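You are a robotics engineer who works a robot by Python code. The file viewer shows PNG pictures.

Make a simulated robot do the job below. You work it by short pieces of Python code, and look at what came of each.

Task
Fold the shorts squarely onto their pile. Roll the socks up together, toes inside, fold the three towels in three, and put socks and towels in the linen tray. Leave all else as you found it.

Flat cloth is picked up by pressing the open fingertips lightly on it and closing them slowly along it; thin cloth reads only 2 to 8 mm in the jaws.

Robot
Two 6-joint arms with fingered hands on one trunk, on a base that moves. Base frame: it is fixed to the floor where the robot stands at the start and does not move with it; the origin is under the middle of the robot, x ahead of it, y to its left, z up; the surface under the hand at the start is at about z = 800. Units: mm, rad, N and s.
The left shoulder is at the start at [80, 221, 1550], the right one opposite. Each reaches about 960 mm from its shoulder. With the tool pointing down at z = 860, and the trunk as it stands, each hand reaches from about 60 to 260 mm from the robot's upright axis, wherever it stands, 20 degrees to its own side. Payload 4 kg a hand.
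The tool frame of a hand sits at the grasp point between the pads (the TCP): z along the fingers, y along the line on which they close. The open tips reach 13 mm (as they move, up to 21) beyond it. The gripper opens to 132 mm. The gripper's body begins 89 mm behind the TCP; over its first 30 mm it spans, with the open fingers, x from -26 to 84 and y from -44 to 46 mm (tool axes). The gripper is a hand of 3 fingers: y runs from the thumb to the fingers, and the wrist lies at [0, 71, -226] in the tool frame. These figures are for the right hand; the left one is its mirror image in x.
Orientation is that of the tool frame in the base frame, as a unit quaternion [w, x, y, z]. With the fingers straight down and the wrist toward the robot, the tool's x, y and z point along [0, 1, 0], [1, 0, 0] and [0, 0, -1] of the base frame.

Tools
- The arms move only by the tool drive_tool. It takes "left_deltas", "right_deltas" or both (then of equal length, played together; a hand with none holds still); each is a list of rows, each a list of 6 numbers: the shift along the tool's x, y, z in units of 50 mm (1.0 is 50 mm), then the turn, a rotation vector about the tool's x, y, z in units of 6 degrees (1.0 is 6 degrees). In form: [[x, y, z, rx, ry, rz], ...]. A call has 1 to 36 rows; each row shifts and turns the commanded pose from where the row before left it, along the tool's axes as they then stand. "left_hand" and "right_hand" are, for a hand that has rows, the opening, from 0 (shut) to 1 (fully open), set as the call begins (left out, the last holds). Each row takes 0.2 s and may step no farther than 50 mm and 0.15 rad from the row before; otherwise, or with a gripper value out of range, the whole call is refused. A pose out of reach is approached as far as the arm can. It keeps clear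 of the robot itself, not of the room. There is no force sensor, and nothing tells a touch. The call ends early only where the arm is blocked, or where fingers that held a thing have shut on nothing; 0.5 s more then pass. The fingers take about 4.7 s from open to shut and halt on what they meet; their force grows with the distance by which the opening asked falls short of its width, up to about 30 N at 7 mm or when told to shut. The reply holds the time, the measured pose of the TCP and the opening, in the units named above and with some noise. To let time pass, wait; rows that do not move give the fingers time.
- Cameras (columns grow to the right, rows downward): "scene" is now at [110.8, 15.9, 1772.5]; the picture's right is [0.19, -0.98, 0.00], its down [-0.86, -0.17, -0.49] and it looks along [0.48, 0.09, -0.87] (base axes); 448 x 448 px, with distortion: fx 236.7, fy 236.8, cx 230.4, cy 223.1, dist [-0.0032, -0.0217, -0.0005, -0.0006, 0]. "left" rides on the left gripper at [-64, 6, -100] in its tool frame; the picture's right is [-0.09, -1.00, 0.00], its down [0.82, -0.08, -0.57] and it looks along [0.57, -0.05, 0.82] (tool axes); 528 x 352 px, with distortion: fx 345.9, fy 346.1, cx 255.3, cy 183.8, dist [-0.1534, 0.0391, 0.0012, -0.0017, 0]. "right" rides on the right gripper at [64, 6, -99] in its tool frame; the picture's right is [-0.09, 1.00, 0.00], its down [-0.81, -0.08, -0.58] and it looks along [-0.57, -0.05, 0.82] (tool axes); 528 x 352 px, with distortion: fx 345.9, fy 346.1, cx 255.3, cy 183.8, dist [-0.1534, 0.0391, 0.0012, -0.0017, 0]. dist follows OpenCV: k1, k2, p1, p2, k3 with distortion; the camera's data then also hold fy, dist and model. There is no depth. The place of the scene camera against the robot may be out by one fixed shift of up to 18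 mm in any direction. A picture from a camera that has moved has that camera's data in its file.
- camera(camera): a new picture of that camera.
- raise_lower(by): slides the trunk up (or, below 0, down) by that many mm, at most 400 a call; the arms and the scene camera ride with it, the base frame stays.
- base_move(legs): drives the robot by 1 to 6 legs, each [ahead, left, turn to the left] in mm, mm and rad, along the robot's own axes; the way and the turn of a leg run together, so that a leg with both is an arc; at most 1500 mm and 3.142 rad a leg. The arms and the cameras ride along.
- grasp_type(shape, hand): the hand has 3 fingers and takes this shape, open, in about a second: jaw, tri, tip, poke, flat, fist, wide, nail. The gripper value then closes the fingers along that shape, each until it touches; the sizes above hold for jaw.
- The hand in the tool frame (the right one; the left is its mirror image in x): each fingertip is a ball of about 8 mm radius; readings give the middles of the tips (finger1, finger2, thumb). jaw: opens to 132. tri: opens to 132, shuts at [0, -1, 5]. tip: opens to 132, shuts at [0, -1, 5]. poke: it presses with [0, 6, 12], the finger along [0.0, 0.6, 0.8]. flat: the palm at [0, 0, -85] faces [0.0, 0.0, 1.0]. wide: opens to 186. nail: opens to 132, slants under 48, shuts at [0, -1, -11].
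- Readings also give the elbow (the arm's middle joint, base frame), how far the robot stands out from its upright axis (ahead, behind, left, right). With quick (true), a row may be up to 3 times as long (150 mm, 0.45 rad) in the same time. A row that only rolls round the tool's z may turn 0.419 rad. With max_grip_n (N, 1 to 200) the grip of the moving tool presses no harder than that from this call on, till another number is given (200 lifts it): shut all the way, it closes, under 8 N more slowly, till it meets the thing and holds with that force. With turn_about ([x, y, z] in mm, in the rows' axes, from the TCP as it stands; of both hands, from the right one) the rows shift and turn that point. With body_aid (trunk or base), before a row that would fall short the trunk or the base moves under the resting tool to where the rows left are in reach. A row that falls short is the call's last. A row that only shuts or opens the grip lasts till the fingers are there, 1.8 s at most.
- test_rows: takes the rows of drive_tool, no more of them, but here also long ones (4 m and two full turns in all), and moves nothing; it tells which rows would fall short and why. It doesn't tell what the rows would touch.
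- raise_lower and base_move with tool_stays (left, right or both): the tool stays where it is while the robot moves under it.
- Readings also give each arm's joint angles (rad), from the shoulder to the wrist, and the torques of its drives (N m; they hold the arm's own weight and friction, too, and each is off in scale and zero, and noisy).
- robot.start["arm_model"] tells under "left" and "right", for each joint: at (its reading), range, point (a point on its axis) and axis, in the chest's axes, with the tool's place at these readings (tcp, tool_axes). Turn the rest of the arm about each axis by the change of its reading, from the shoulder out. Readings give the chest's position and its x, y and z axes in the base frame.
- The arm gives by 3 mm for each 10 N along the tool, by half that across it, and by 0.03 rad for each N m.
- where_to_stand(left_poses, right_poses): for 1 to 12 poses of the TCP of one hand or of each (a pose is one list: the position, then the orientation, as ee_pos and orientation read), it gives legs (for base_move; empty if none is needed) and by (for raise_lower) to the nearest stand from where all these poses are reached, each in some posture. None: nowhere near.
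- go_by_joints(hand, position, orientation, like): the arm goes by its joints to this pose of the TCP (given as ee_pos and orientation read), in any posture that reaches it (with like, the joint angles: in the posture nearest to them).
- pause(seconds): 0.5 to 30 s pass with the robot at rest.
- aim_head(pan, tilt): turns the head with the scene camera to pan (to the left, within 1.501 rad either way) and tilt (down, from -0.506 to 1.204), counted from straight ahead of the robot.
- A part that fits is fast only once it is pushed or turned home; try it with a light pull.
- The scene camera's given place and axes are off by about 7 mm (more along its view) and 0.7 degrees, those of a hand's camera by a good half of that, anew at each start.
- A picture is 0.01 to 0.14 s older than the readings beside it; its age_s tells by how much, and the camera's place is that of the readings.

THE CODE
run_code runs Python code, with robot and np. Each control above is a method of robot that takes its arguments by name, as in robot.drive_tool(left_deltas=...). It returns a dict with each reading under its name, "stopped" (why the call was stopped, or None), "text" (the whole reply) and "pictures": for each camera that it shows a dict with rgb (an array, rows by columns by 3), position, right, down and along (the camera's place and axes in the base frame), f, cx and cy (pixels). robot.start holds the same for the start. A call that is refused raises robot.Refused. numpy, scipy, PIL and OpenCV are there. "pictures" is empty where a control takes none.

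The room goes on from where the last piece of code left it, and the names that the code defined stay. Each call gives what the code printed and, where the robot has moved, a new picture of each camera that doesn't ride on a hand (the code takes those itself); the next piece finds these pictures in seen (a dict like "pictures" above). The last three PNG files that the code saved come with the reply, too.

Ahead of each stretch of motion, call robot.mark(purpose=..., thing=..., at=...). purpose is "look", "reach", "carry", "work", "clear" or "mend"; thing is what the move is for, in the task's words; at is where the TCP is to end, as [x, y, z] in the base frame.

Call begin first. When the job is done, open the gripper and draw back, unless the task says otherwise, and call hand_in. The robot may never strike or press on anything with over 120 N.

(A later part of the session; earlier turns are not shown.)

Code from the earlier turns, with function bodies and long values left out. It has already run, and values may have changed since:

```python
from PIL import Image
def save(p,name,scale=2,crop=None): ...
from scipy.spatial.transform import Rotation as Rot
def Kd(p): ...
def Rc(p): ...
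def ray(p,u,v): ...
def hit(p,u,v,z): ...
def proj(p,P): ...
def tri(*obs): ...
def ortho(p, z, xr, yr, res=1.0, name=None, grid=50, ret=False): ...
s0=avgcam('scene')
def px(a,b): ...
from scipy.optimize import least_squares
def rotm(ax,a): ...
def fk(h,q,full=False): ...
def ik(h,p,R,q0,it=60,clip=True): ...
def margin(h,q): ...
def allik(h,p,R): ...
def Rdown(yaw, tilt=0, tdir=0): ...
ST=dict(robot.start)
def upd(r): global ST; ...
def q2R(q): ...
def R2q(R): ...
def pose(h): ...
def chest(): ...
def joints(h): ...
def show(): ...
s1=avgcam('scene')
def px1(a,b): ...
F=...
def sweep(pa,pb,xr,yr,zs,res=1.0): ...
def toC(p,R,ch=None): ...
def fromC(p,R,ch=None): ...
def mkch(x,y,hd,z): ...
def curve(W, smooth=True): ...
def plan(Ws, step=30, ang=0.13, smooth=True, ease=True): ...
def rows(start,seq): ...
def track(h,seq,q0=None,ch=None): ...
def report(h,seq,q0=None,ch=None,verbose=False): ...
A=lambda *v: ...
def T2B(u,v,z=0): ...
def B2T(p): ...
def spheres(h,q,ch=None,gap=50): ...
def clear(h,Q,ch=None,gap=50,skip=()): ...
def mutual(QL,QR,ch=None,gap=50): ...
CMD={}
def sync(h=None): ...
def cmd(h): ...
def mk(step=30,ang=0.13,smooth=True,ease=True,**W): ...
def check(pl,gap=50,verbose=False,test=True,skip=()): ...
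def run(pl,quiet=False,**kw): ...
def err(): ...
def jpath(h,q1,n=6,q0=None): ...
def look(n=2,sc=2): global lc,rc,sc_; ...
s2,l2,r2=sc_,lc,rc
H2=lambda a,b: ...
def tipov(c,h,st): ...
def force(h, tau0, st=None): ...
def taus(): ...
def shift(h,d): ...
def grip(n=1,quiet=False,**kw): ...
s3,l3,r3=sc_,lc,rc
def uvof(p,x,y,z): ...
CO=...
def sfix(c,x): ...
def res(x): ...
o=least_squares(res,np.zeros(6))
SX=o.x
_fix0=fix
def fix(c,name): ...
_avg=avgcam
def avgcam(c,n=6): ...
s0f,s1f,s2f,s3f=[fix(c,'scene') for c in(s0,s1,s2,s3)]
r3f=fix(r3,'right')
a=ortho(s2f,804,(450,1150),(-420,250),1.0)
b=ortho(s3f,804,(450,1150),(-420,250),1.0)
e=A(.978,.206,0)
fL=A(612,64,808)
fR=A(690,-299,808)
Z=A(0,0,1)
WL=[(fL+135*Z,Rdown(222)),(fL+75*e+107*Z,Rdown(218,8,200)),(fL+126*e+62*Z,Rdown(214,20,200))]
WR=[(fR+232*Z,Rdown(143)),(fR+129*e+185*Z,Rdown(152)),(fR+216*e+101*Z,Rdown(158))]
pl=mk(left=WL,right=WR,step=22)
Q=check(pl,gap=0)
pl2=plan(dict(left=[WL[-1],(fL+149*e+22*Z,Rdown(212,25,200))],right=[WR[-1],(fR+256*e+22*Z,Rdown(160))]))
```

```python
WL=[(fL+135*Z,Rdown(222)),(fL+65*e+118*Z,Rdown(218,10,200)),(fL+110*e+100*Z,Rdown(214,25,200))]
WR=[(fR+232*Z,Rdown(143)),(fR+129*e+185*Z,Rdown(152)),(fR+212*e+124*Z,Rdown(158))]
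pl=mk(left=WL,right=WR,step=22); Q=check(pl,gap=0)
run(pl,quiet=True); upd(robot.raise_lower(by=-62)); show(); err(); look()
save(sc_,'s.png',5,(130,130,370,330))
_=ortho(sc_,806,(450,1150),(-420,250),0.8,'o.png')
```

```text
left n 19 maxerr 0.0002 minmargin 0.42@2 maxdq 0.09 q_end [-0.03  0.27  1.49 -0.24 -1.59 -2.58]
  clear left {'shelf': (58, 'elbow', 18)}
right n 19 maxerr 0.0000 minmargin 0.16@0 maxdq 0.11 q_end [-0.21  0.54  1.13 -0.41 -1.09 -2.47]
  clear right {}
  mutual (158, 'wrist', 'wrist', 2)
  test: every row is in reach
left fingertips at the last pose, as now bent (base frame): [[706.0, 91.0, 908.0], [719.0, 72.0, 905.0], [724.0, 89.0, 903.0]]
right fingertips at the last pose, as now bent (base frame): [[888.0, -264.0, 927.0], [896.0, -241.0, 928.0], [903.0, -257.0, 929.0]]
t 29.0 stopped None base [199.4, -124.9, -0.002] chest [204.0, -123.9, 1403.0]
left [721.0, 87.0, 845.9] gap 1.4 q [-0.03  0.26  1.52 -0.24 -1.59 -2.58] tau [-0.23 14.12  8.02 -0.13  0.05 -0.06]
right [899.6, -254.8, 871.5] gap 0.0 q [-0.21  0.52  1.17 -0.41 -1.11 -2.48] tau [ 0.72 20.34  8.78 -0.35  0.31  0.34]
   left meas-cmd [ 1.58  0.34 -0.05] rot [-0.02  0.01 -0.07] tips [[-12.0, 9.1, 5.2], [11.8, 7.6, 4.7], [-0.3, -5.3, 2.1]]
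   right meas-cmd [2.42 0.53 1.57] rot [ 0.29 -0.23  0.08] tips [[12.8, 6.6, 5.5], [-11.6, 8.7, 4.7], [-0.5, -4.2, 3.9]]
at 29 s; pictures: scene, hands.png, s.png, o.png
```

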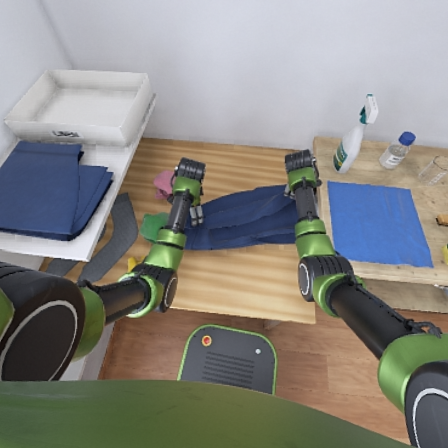

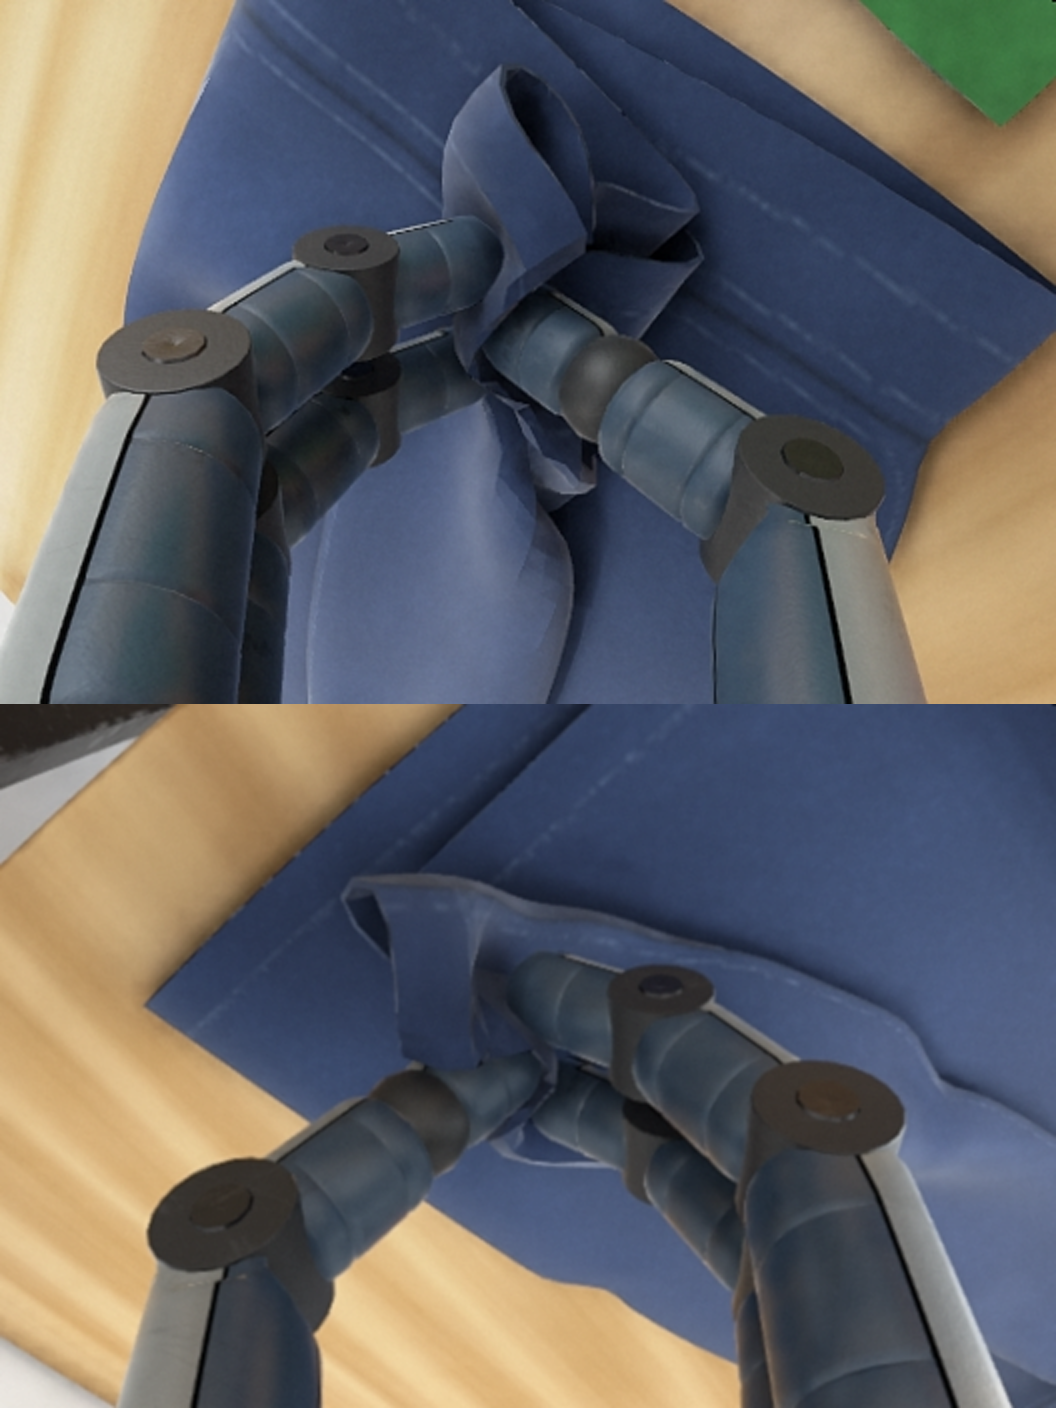

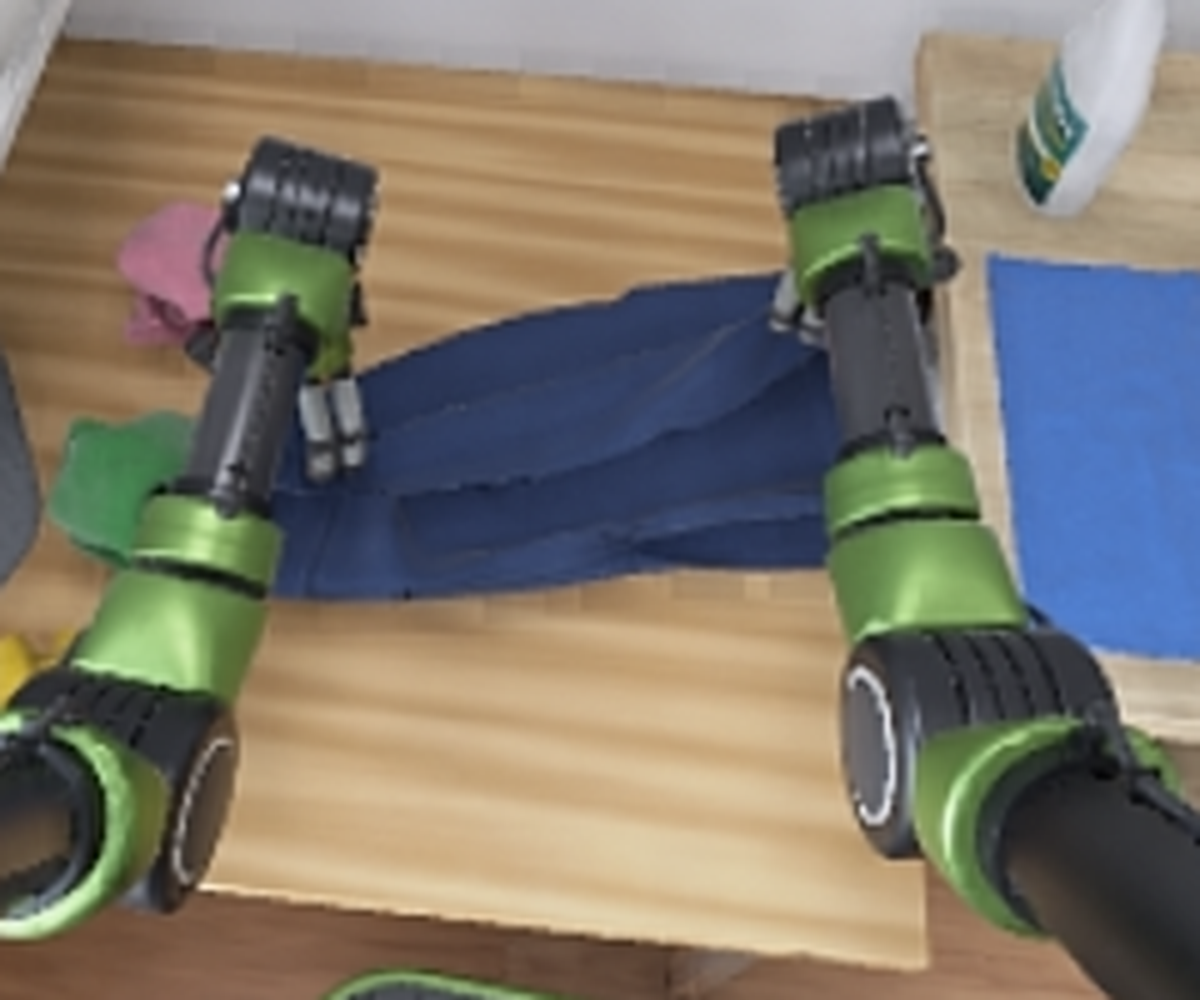

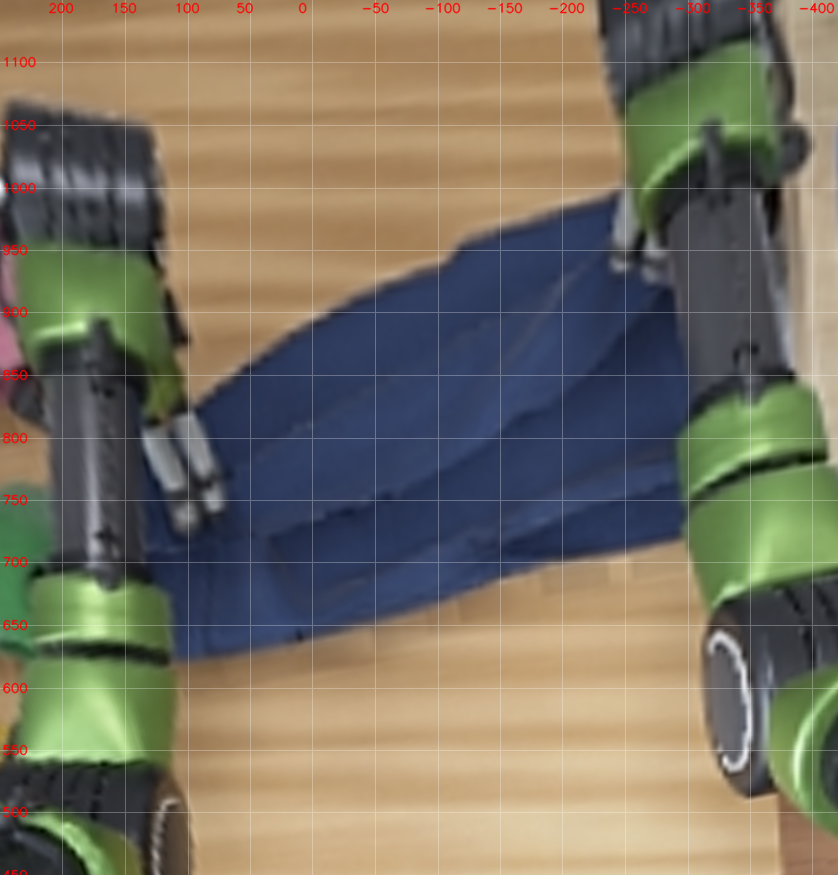

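```python
pL,RL=cmd('left'); pR,RR=cmd('right')
pl=mk(left=[(pL+A(4,6,-8),Rdown(214,35,200))],right=[(pR+A(12,0,-30),Rdown(158,8,208))],step=15); Q=check(pl,gap=0,test=False); run(pl,quiet=True)
pL,RL=cmd('left'); pR,RR=cmd('right')
robot.mark(purpose='clear',thing='shorts',at=list(pR+A(25,8,45)))
pl=mk(left=[(pL+A(12,4,2),RL),(pL+A(30,10,15),RL)],right=[(pR+A(12,3,2),RR),(pR+A(25,8,15),Rdown(158,0,208))],step=5); Q=check(pl,gap=50,test=False)
run(pl,left_hand=0.4,right_hand=0.4); look()
save(sc_,'s.png',5,(130,130,370,330))
```

```text
left n 4 maxerr 0.0000 minmargin 0.36@3 maxdq 0.08 q_end [ 0.01  0.38  1.29 -0.17 -1.65 -2.62]
  clear left {'table/tip': (19, 'tip', 3), 'table': (39, 'hand5', 3), 'shelf': (57, 'elbow', 3)}
right n 4 maxerr 0.0000 minmargin 0.53@0 maxdq 0.13 q_end [-0.22  0.69  0.78 -0.47 -1.05 -2.43]
  clear right {'table/tip': (24, 'tip', 3), 'other': (44, 'hand7', 3)}
  mutual (185, 'wrist', 'wrist', 0)
left n 9 maxerr 0.0001 minmargin 0.36@8 maxdq 0.02 q_end [ 0.03  0.47  1.19 -0.17 -1.64 -2.64]
  clear left {'table/tip': (6, 'tip', 0), 'table': (31, 'hand5', 0), 'shelf': (52, 'elbow', 8)}
right n 9 maxerr 0.0001 minmargin 0.58@0 maxdq 0.05 q_end [-0.21  0.67  0.87 -0.45 -0.97 -2.4 ]
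  clear right {'table/tip': (22, 'tip', 0), 'other': (44, 'hand7', 0)}
  mutual (188, 'wrist', 'wrist', 0)
t 33.2 stopped None base [199.4, -124.9, -0.002] chest [204.3, -123.8, 1403.1]
left [754.5, 102.6, 852.1] gap 53.4 q [ 0.03  0.47  1.19 -0.17 -1.64 -2.64] tau [ 0.11 18.17  7.54 -0.09 -0.18 -0.04]
right [935.4, -247.4, 855.2] gap 53.0 q [-0.21  0.66  0.89 -0.44 -0.98 -2.41] tau [ 1.19 21.79  8.21 -0.32  0.41  0.42]
   left meas-cmd [ 1.08 -0.06 -0.85] rot [ 0.08  0.24 -0.41] tips [[-12.7, 33.6, 5.1], [11.6, 33.4, 5.2], [-0.2, -36.0, 4.1]]
   right meas-cmd [ 1.22 -0.07  0.27] rot [ 0.16 -0.03  0.08] tips [[13.1, 34.1, 5.0], [-12.1, 34.6, 5.3], [0.5, -35.7, 3.9]]
at 33 s; pictures: scene, hands.png, s.png
```

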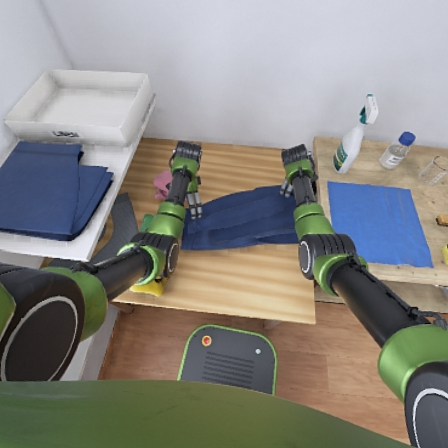

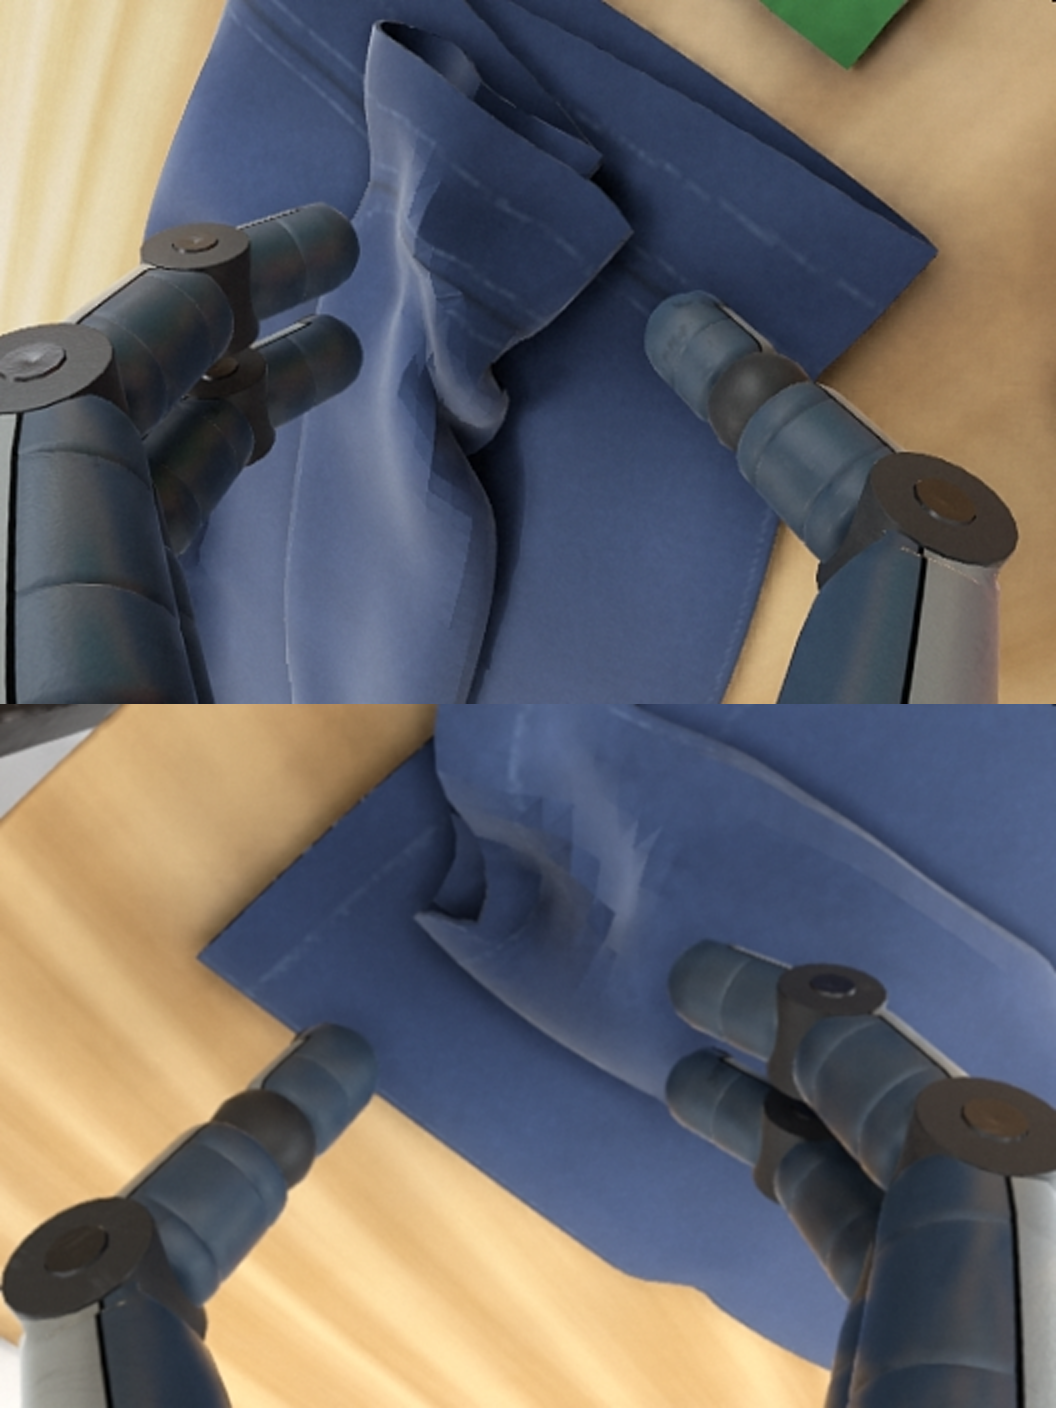

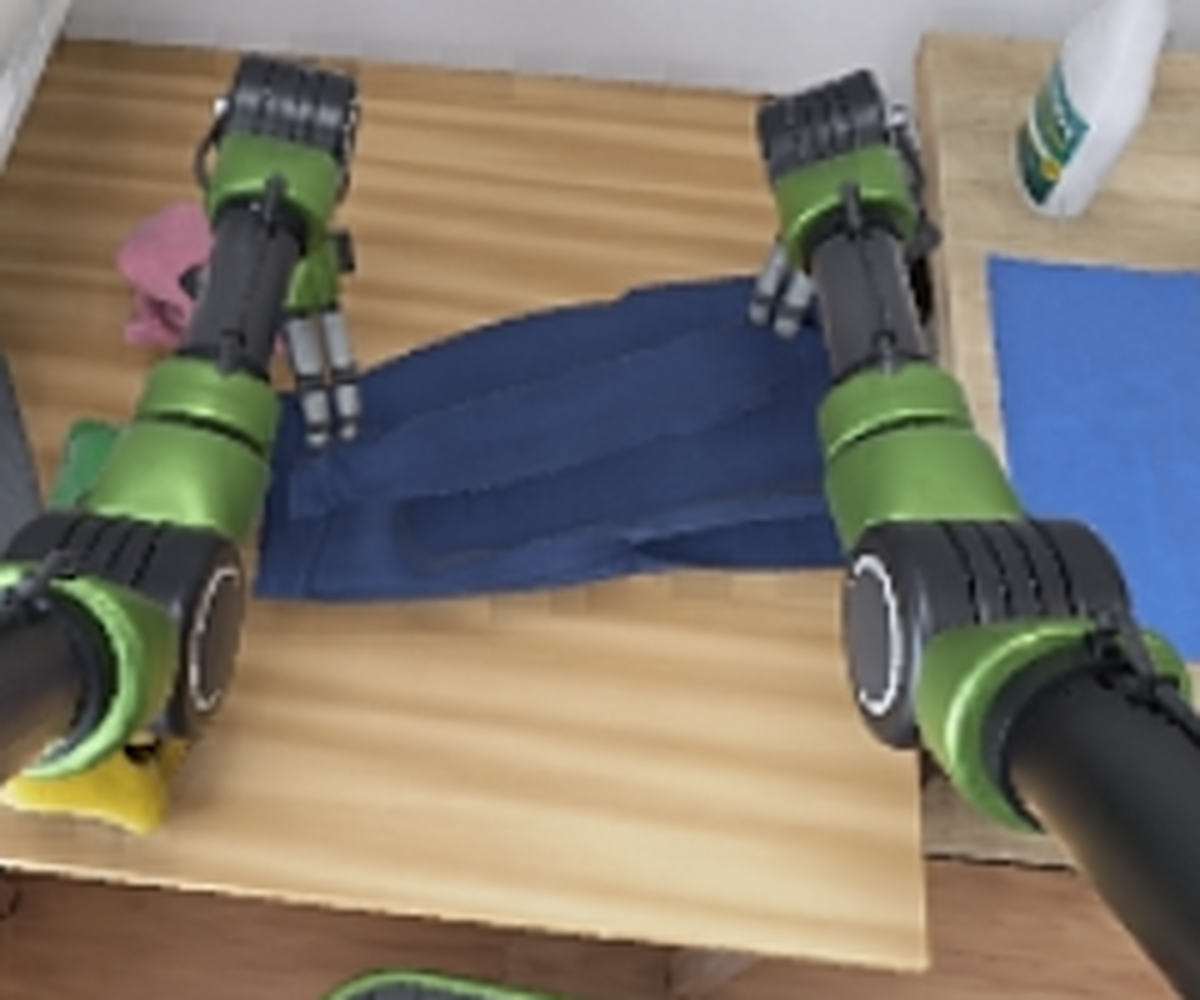

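```python
s4,l4,r4=sc_,lc,rc
a=ortho(lc,818,(600,1050),(-150,200),0.6); b=ortho(rc,818,(600,1050),(-380,0),0.6)
Image.fromarray(np.hstack([a,b])).save('o2.png')
def enh(im,g=0.6,lo=10,hi=150):
    return (np.clip((im.astype(float)-lo)/(hi-lo),0,1)**g*255).astype('uint8')
s4e=dict(avgcam('scene',12)); s4e['rgb']=enh(s4e['rgb'],1.0,25,130)
_=ortho(s4e,818,(550,1050),(-400,220),0.55,'o.png')
```

```text
at 33 s; pictures: o2.png, o.png
```

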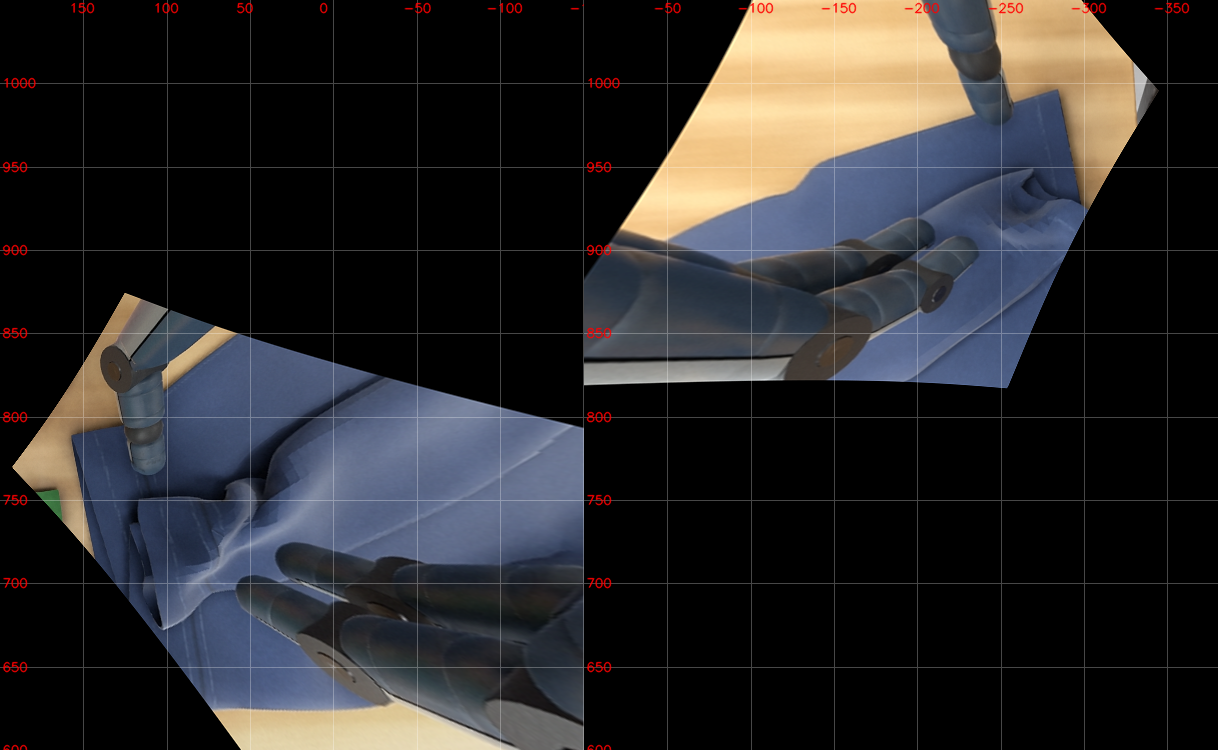

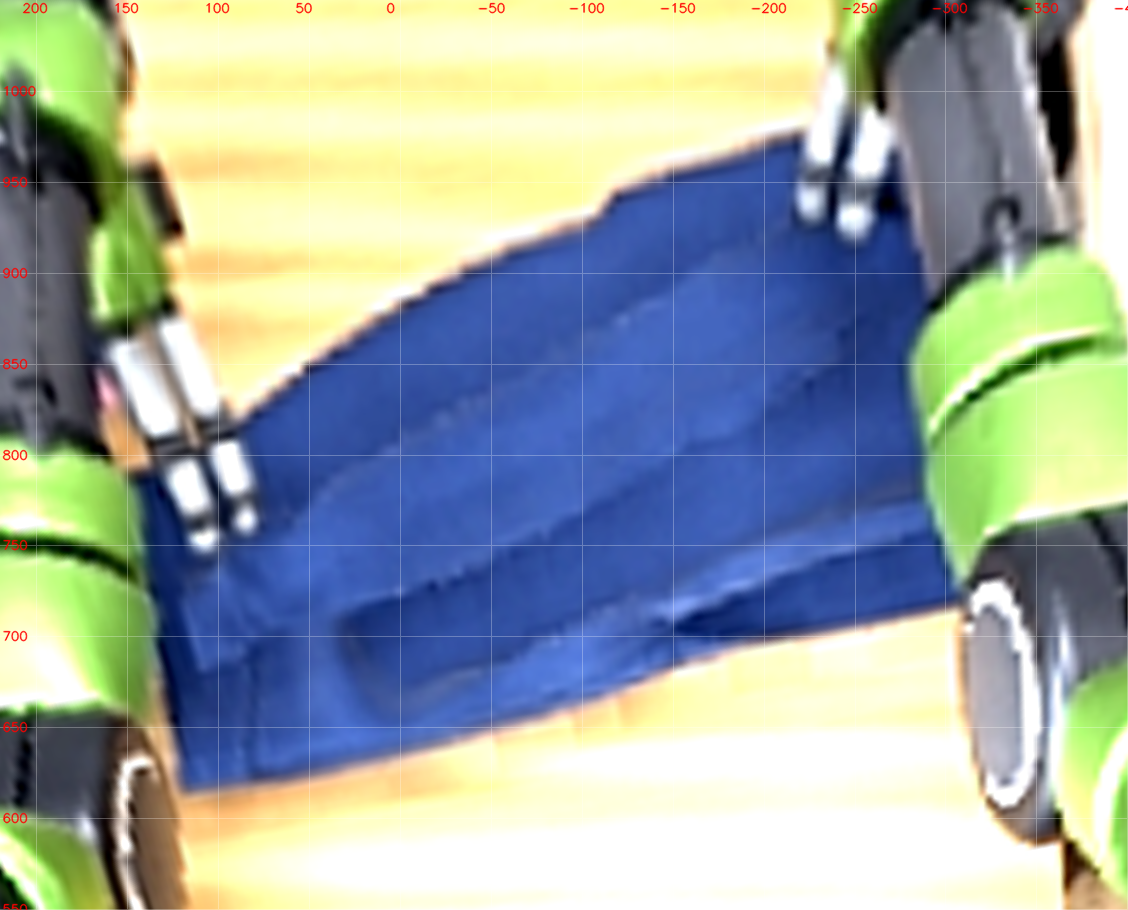

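```python
def attip(P,R,off): return (A(*P)-R@A(*off),R)
RL=Rdown(205,15,25); RR=Rdown(162,15,-18); off=(0,57.5,4.7)
WL=[attip((705,35,865),Rdown(208,5,205),off),attip((692,12,850),RL,off),attip((694,12,828),RL,off)]
WR=[attip((850,-220,865),Rdown(160,5,-18),off),attip((812,-214,850),RR,off),attip((812,-214,826),RR,off)]
pl=mk(left=WL,right=WR,step=25); Q=check(pl,gap=100)
robot.mark(purpose='mend',thing='shorts',at=list(WR[-1][0]))
run(pl,left_hand=0.75,right_hand=0.75); look()
```

```text
left n 9 maxerr 0.0001 minmargin 0.37@0 maxdq 0.14 q_end [-0.32 -0.04  1.78 -0.7  -1.06 -2.25]
  clear left {'table/tip': (11, 'tip', 0), 'table': (44, 'hand5', 0), 'shelf': (56, 'elbow', 0)}
right n 9 maxerr 0.0000 minmargin 0.56@3 maxdq 0.11 q_end [-0.32  0.29  1.36 -0.66 -0.91 -2.3 ]
  clear right {'table/tip': (16, 'tip', 8), 'table': (57, 'hand4', 8), 'other': (54, 'hand7', 0)}
  mutual (72, 'wrist', 'wrist', 8)
  test: every row is in reach
left fingertips at the last pose, as now bent (base frame): [[711.0, 33.0, 833.0], [721.0, 11.0, 833.0], [777.0, 50.0, 852.0]]
right fingertips at the last pose, as now bent (base frame): [[831.0, -232.0, 832.0], [838.0, -209.0, 832.0], [899.0, -242.0, 852.0]]
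t 36.4 stopped None base [199.4, -124.9, -0.002] chest [202.6, -124.1, 1403.1]
left [745.0, 35.1, 846.9] gap 98.6 q [-0.32 -0.04  1.78 -0.7  -1.05 -2.26] tau [-0.35  8.98  8.48 -0.48  0.49  0.  ]
right [865.6, -230.9, 846.0] gap 100.0 q [-0.32  0.29  1.36 -0.66 -0.92 -2.3 ] tau [ 0.36 16.58  8.34 -0.55  0.33  0.45]
   left meas-cmd [ 1.77  0.14 -0.52] rot [ 0.09  0.13 -0.28] tips [[-12.2, 57.0, 4.1], [12.1, 57.5, 6.0], [0.9, -58.2, 4.2]]
   right meas-cmd [ 1.93 -0.11  0.58] rot [ 0.14  0.17 -0.28] tips [[12.2, 57.7, 6.7], [-12.2, 56.8, 6.1], [0.1, -58.4, 4.6]]
at 36 s; pictures: scene, hands.png
```

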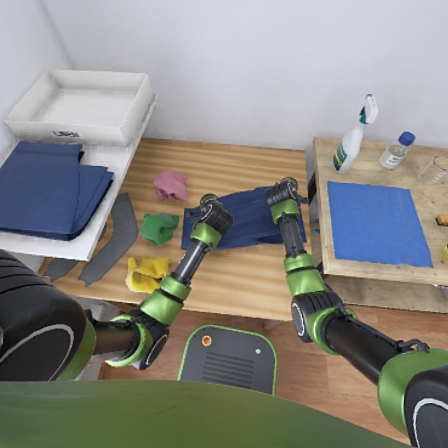

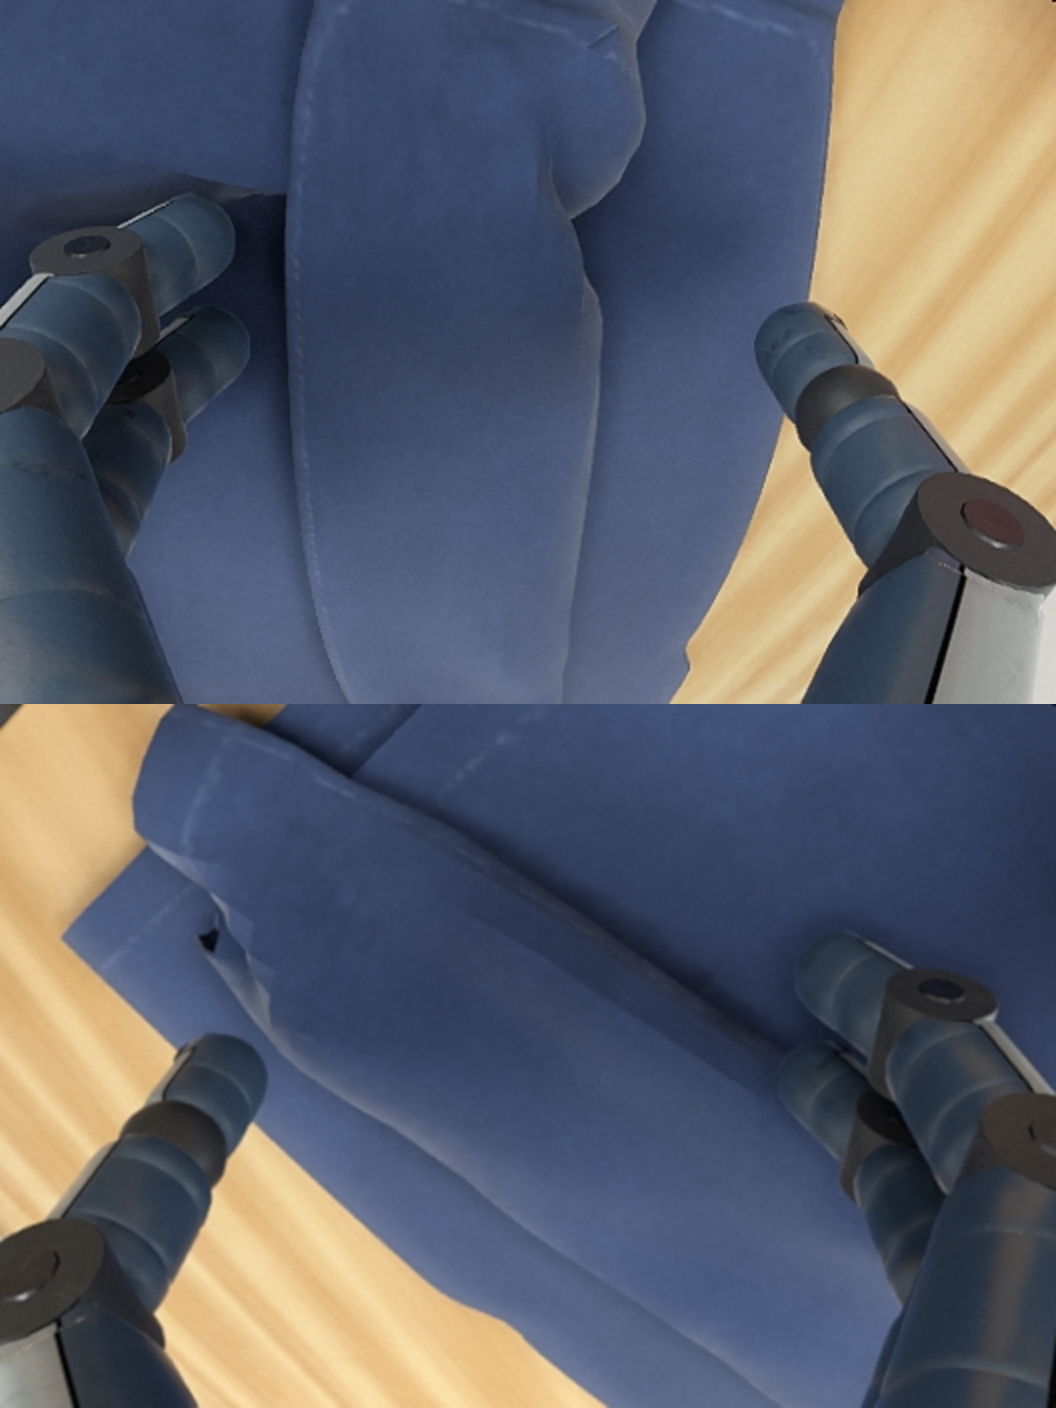

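```python
d=A(np.cos(np.radians(25)),np.sin(np.radians(25)),0)
WL=[shift('left',6*d-6*Z),shift('left',45*d-6*Z),shift('left',90*d+2*Z)]
WR=[shift('right',6*d-5*Z),shift('right',45*d-5*Z),shift('right',90*d+2*Z)]
pl=mk(left=WL,right=WR,step=14); Q=check(pl,gap=100)
run(pl); look()
```

```text
left n 8 maxerr 0.0000 minmargin 0.64@7 maxdq 0.03 q_end [-0.17  0.15  1.57 -0.62 -0.95 -2.37]
  clear left {'table/tip': (12, 'tip', 3), 'table': (53, 'hand4', 3)}
right n 8 maxerr 0.0000 minmargin 0.72@0 maxdq 0.07 q_end [-0.34  0.59  0.89 -0.77 -0.8  -2.14]
  clear right {'table/tip': (11, 'tip', 3), 'table': (52, 'hand4', 3)}
  mutual (72, 'wrist', 'wrist', 7)
  test: every row is in reach
left fingertips at the last pose, as now bent (base frame): [[773.0, 61.0, 829.0], [783.0, 39.0, 828.0], [878.0, 96.0, 860.0]]
right fingertips at the last pose, as now bent (base frame): [[891.0, -187.0, 828.0], [900.0, -164.0, 828.0], [1001.0, -210.0, 860.0]]
t 38.8 stopped None base [199.4, -124.9, -0.002] chest [203.3, -123.8, 1403.1]
left [827.0, 73.0, 849.1] gap 98.6 q [-0.17  0.15  1.57 -0.61 -0.95 -2.38] tau [-0.17 13.02  8.48 -0.42  0.59 -0.01]
right [947.4, -192.3, 848.7] gap 100.0 q [-0.34  0.59  0.91 -0.76 -0.81 -2.15] tau [ 0.59 20.79  8.45 -0.54  0.36  0.4 ]
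   left meas-cmd [ 2.2   0.01 -0.32] rot [ 0.09  0.13 -0.28] tips [[-12.2, 57.0, 4.1], [12.1, 57.5, 6.0], [0.9, -58.2, 4.2]]
   right meas-cmd [2.17 0.45 1.28] rot [ 0.11  0.01 -0.28] tips [[12.2, 57.7, 6.7], [-11.7, 58.1, 4.9], [0.1, -58.4, 4.6]]
at 44 s; pictures: scene, hands.png
```

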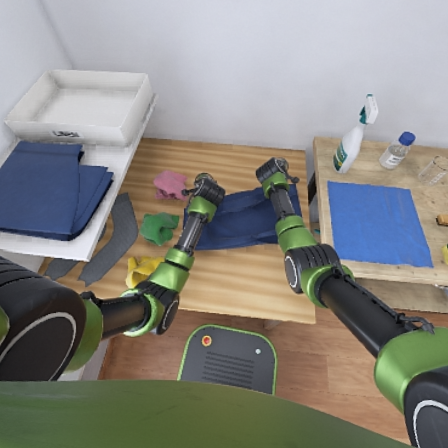

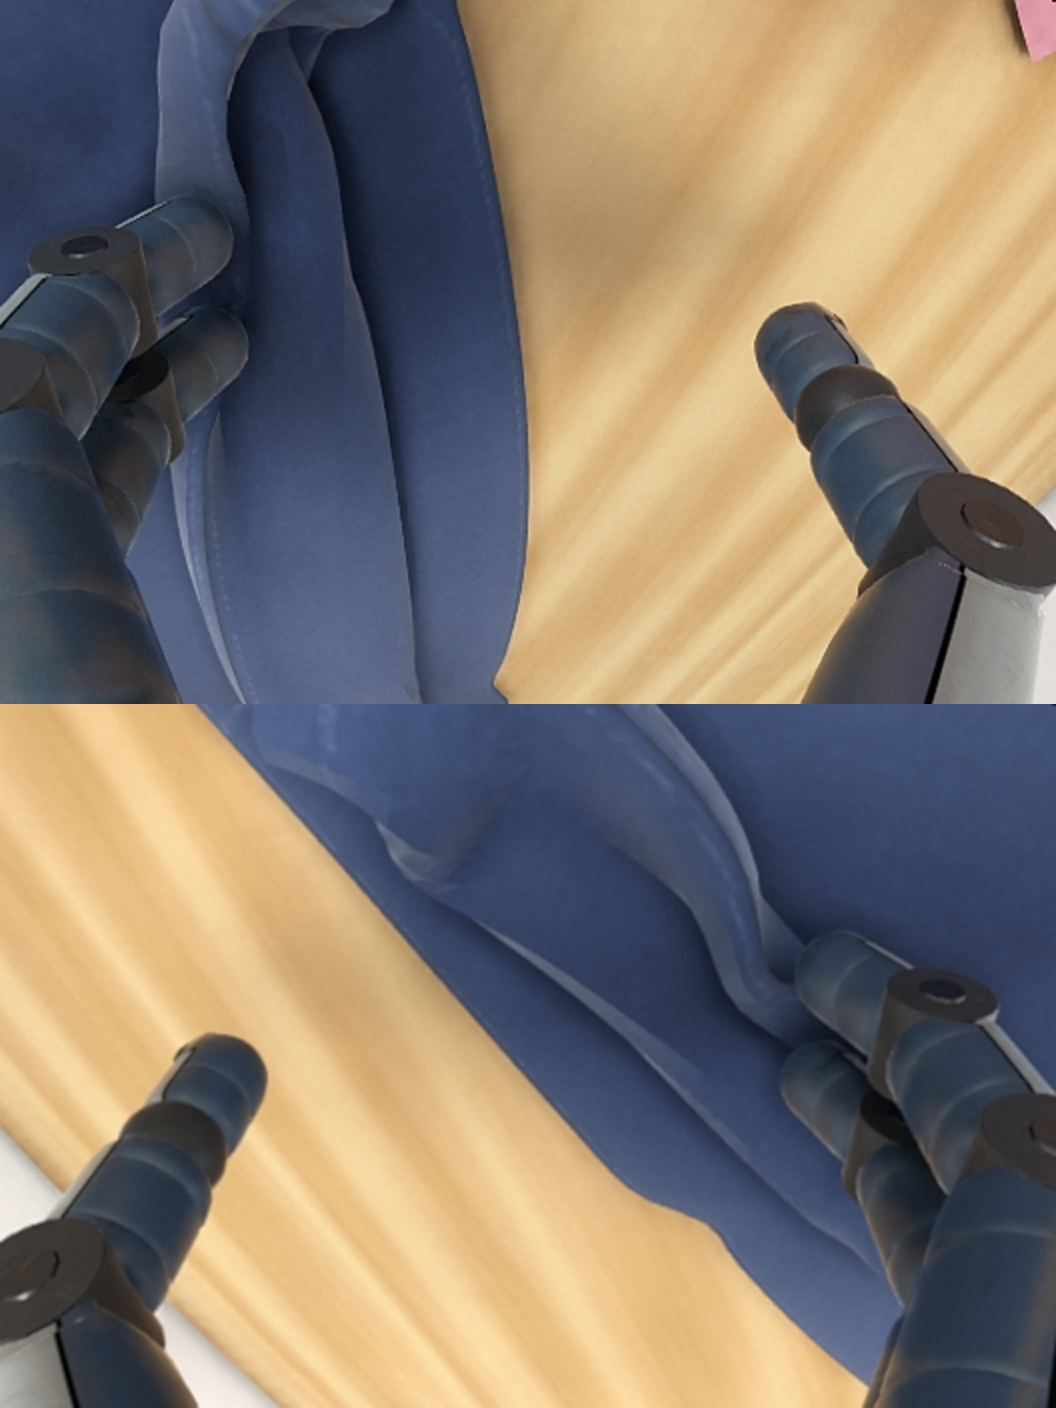

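```python
def tipnow(h,off): 
    p,R=cmd(h); return p+R@A(*off)
tL=tipnow('left',off); tR=tipnow('right',off); print(tL,tR)
d2=A(np.cos(np.radians(32)),np.sin(np.radians(32)),0); d3=A(np.cos(np.radians(15)),np.sin(np.radians(15)),0)
WL=[attip(tL+50*d2-2*Z,Rdown(208,17,28),off),attip(tL+105*d2-6*Z,Rdown(210,20,30),off)]
WR=[attip(tR+50*d3-2*Z,Rdown(158,24,-22),off),attip(tR+100*d3-4*Z,Rdown(155,33,-20),off)]
pl=mk(left=WL,right=WR,step=14); Q=check(pl,gap=100,verbose=True)
```

```text
[775.57  50.04 830.  ] [ 893.57 -175.96  828.  ]
left n 9 maxerr 0.0000 minmargin 0.64@0 maxdq 0.05 q_end [-0.07  0.35  1.25 -0.75 -0.79 -2.24]
   [830.  77. 849.] [-0.17  0.16  1.55 -0.62 -0.94 -2.36] 0.000
   [841.  84. 849.] [-0.15  0.18  1.52 -0.64 -0.93 -2.35] 0.000
   [851.  92. 849.] [-0.14  0.21  1.48 -0.65 -0.91 -2.34] 0.000
   [862.  99. 849.] [-0.12  0.23  1.44 -0.66 -0.9  -2.32] 0.000
   [872. 107. 849.] [-0.11  0.26  1.41 -0.68 -0.88 -2.31] 0.000
   [883. 114. 849.] [-0.1   0.28  1.37 -0.7  -0.85 -2.29] 0.000
   [894. 121. 849.] [-0.09  0.31  1.32 -0.72 -0.83 -2.27] 0.000
   [905. 128. 848.] [-0.07  0.33  1.28 -0.74 -0.81 -2.25] 0.000
   [910. 132. 848.] [-0.07  0.35  1.25 -0.75 -0.79 -2.24] 0.000
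  clear left {'table/tip': (14, 'tip', 8), 'table': (53, 'hand4', 8)}
right n 9 maxerr 0.0763 minmargin 0.03@5 maxdq 0.49 q_end [-0.4   0.75  0.55 -1.42 -0.71 -1.44]
   [ 951. -191.  848.] [-0.35  0.61  0.87 -0.81 -0.79 -2.09] 0.000
   [ 963. -189.  850.] [-0.36  0.64  0.79 -0.91 -0.77 -1.99] 0.000
   [ 974. -186.  852.] [-0.37  0.69  0.7  -1.02 -0.75 -1.87] 0.000
   [ 985. -183.  853.] [-0.37  0.74  0.59 -1.14 -0.73 -1.73] 0.000
   [ 996. -180.  855.] [-0.38  0.81  0.44 -1.29 -0.72 -1.55] 0.000
   [1006. -177.  856.] [-0.39  0.99  0.06 -1.57 -0.7  -1.2 ] 0.012
   [1016. -175.  857.] [-0.39  0.75  0.55 -1.32 -0.72 -1.53] 0.037
   [1026. -172.  859.] [-0.4   0.75  0.55 -1.38 -0.71 -1.47] 0.063
   [1031. -170.  859.] [-0.4   0.75  0.55 -1.42 -0.71 -1.44] 0.076
  clear right {'table/tip': (15, 'tip', 4), 'table': (51, 'hand3', 4)}
  mutual (45, 'wrist', 'wrist', 8)
  test: right hand would fall short: row 6, 7, 8, 9 (row 6: the arm is stretched; short by 4.0 mm and 0.017 rad; the last pose is in reach with the trunk moved by -50.0 mm; with body_aid the robot looks for a place from which the rows are in reach)
left fingertips at the last pose, as now bent (base frame): [[861.0, 116.0, 823.0], [873.0, 95.0, 822.0], [960.0, 159.0, 864.0]]
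right fingertips at the last pose, as now bent (base frame): [[987.0, -161.0, 823.0], [996.0, -139.0, 825.0], [1079.0, -192.0, 888.0]]
at 45 s; pictures: scene
```

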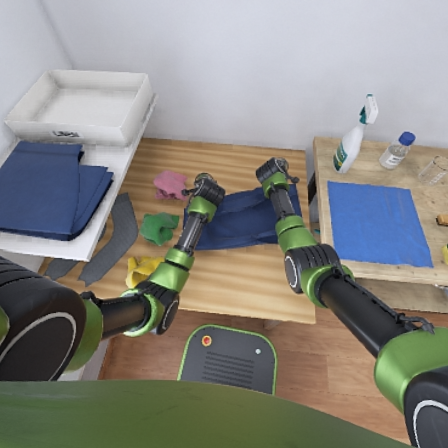

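```python
def stay(fn,**kw):
    keep={h:cmd(h) for h in CMD}; r=upd(fn(**kw))
    ts=kw.get('tool_stays')
    for h in CMD:
        if ts in(h,'both'): sync(h)
    return r
stay(robot.raise_lower,by=-80,tool_stays='both'); show()
tL=tipnow('left',off); tR=tipnow('right',off); print(tL,tR)
d2=A(np.cos(np.radians(25)),np.sin(np.radians(25)),0)
WL=[attip(tL+50*d2-2*Z,Rdown(205,17,25),off),attip(tL+105*d2-6*Z,Rdown(205,20,25),off)]
WR=[attip(tR+50*d3-2*Z,Rdown(160,21,-20),off),attip(tR+100*d3-4*Z,Rdown(158,27,-20),off)]
pl=mk(left=WL,right=WR,step=14); Q=check(pl,gap=100)
if track('right',pl['right'])[1].max()<1e-3:
    run(pl); look(); save(sc_,'s.png',5,(130,130,370,330))
```

```text
t 47.2 stopped None base [199.4, -124.9, -0.002] chest [203.2, -123.8, 1323.1]
left [827.0, 72.5, 849.1] gap 98.6 q [-0.18  0.18  1.77 -0.54 -1.14 -2.52] tau [-0.79 13.42  8.13 -0.46  0.56  0.04]
right [947.2, -192.1, 848.9] gap 100.0 q [-0.34  0.57  1.18 -0.63 -1.   -2.34] tau [ 0.93 21.54  8.67 -0.58  0.56  0.46]
[777.61  49.81 829.76] [ 895.61 -175.02  829.52]
left n 9 maxerr 0.0002 minmargin 0.48@2 maxdq 0.04 q_end [-0.08  0.37  1.46 -0.57 -0.92 -2.5 ]
  clear left {'table/tip': (13, 'tip', 8), 'table': (52, 'hand3', 8)}
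right n 9 maxerr 0.0001 minmargin 0.46@8 maxdq 0.12 q_end [-0.38  0.9   0.5  -1.16 -0.75 -1.74]
  clear right {'table/tip': (15, 'tip', 8), 'table': (50, 'hand3', 8)}
  mutual (53, 'wrist', 'wrist', 8)
  test: every row is in reach
left fingertips at the last pose, as now bent (base frame): [[868.0, 105.0, 823.0], [878.0, 84.0, 822.0], [970.0, 140.0, 864.0]]
right fingertips at the last pose, as now bent (base frame): [[987.0, -160.0, 824.0], [996.0, -138.0, 825.0], [1087.0, -188.0, 878.0]]
t 50.3 stopped None base [199.4, -124.9, -0.002] chest [204.0, -123.6, 1323.1]
left [920.4, 116.9, 847.2] gap 98.6 q [-0.07  0.36  1.47 -0.56 -0.93 -2.5 ] tau [-0.21 16.46  8.54 -0.36  0.67  0.  ]
right [1037.2, -167.5, 854.9] gap 100.0 q [-0.38  0.87  0.57 -1.13 -0.76 -1.78] tau [ 1.22 24.73  8.55 -0.54  0.1   0.37]
   left meas-cmd [ 0.12  0.56 -0.64] rot [-0.19  0.02  0.01] tips [[-12.2, 57.0, 4.1], [12.1, 57.5, 6.0], [0.9, -58.2, 4.2]]
   right meas-cmd [-0.43  0.31 -0.9 ] rot [ 0.26 -0.02  0.19] tips [[12.2, 57.7, 6.7], [-11.7, 58.1, 4.9], [0.1, -58.4, 4.6]]
at 50 s; pictures: scene, hands.png, s.png
```

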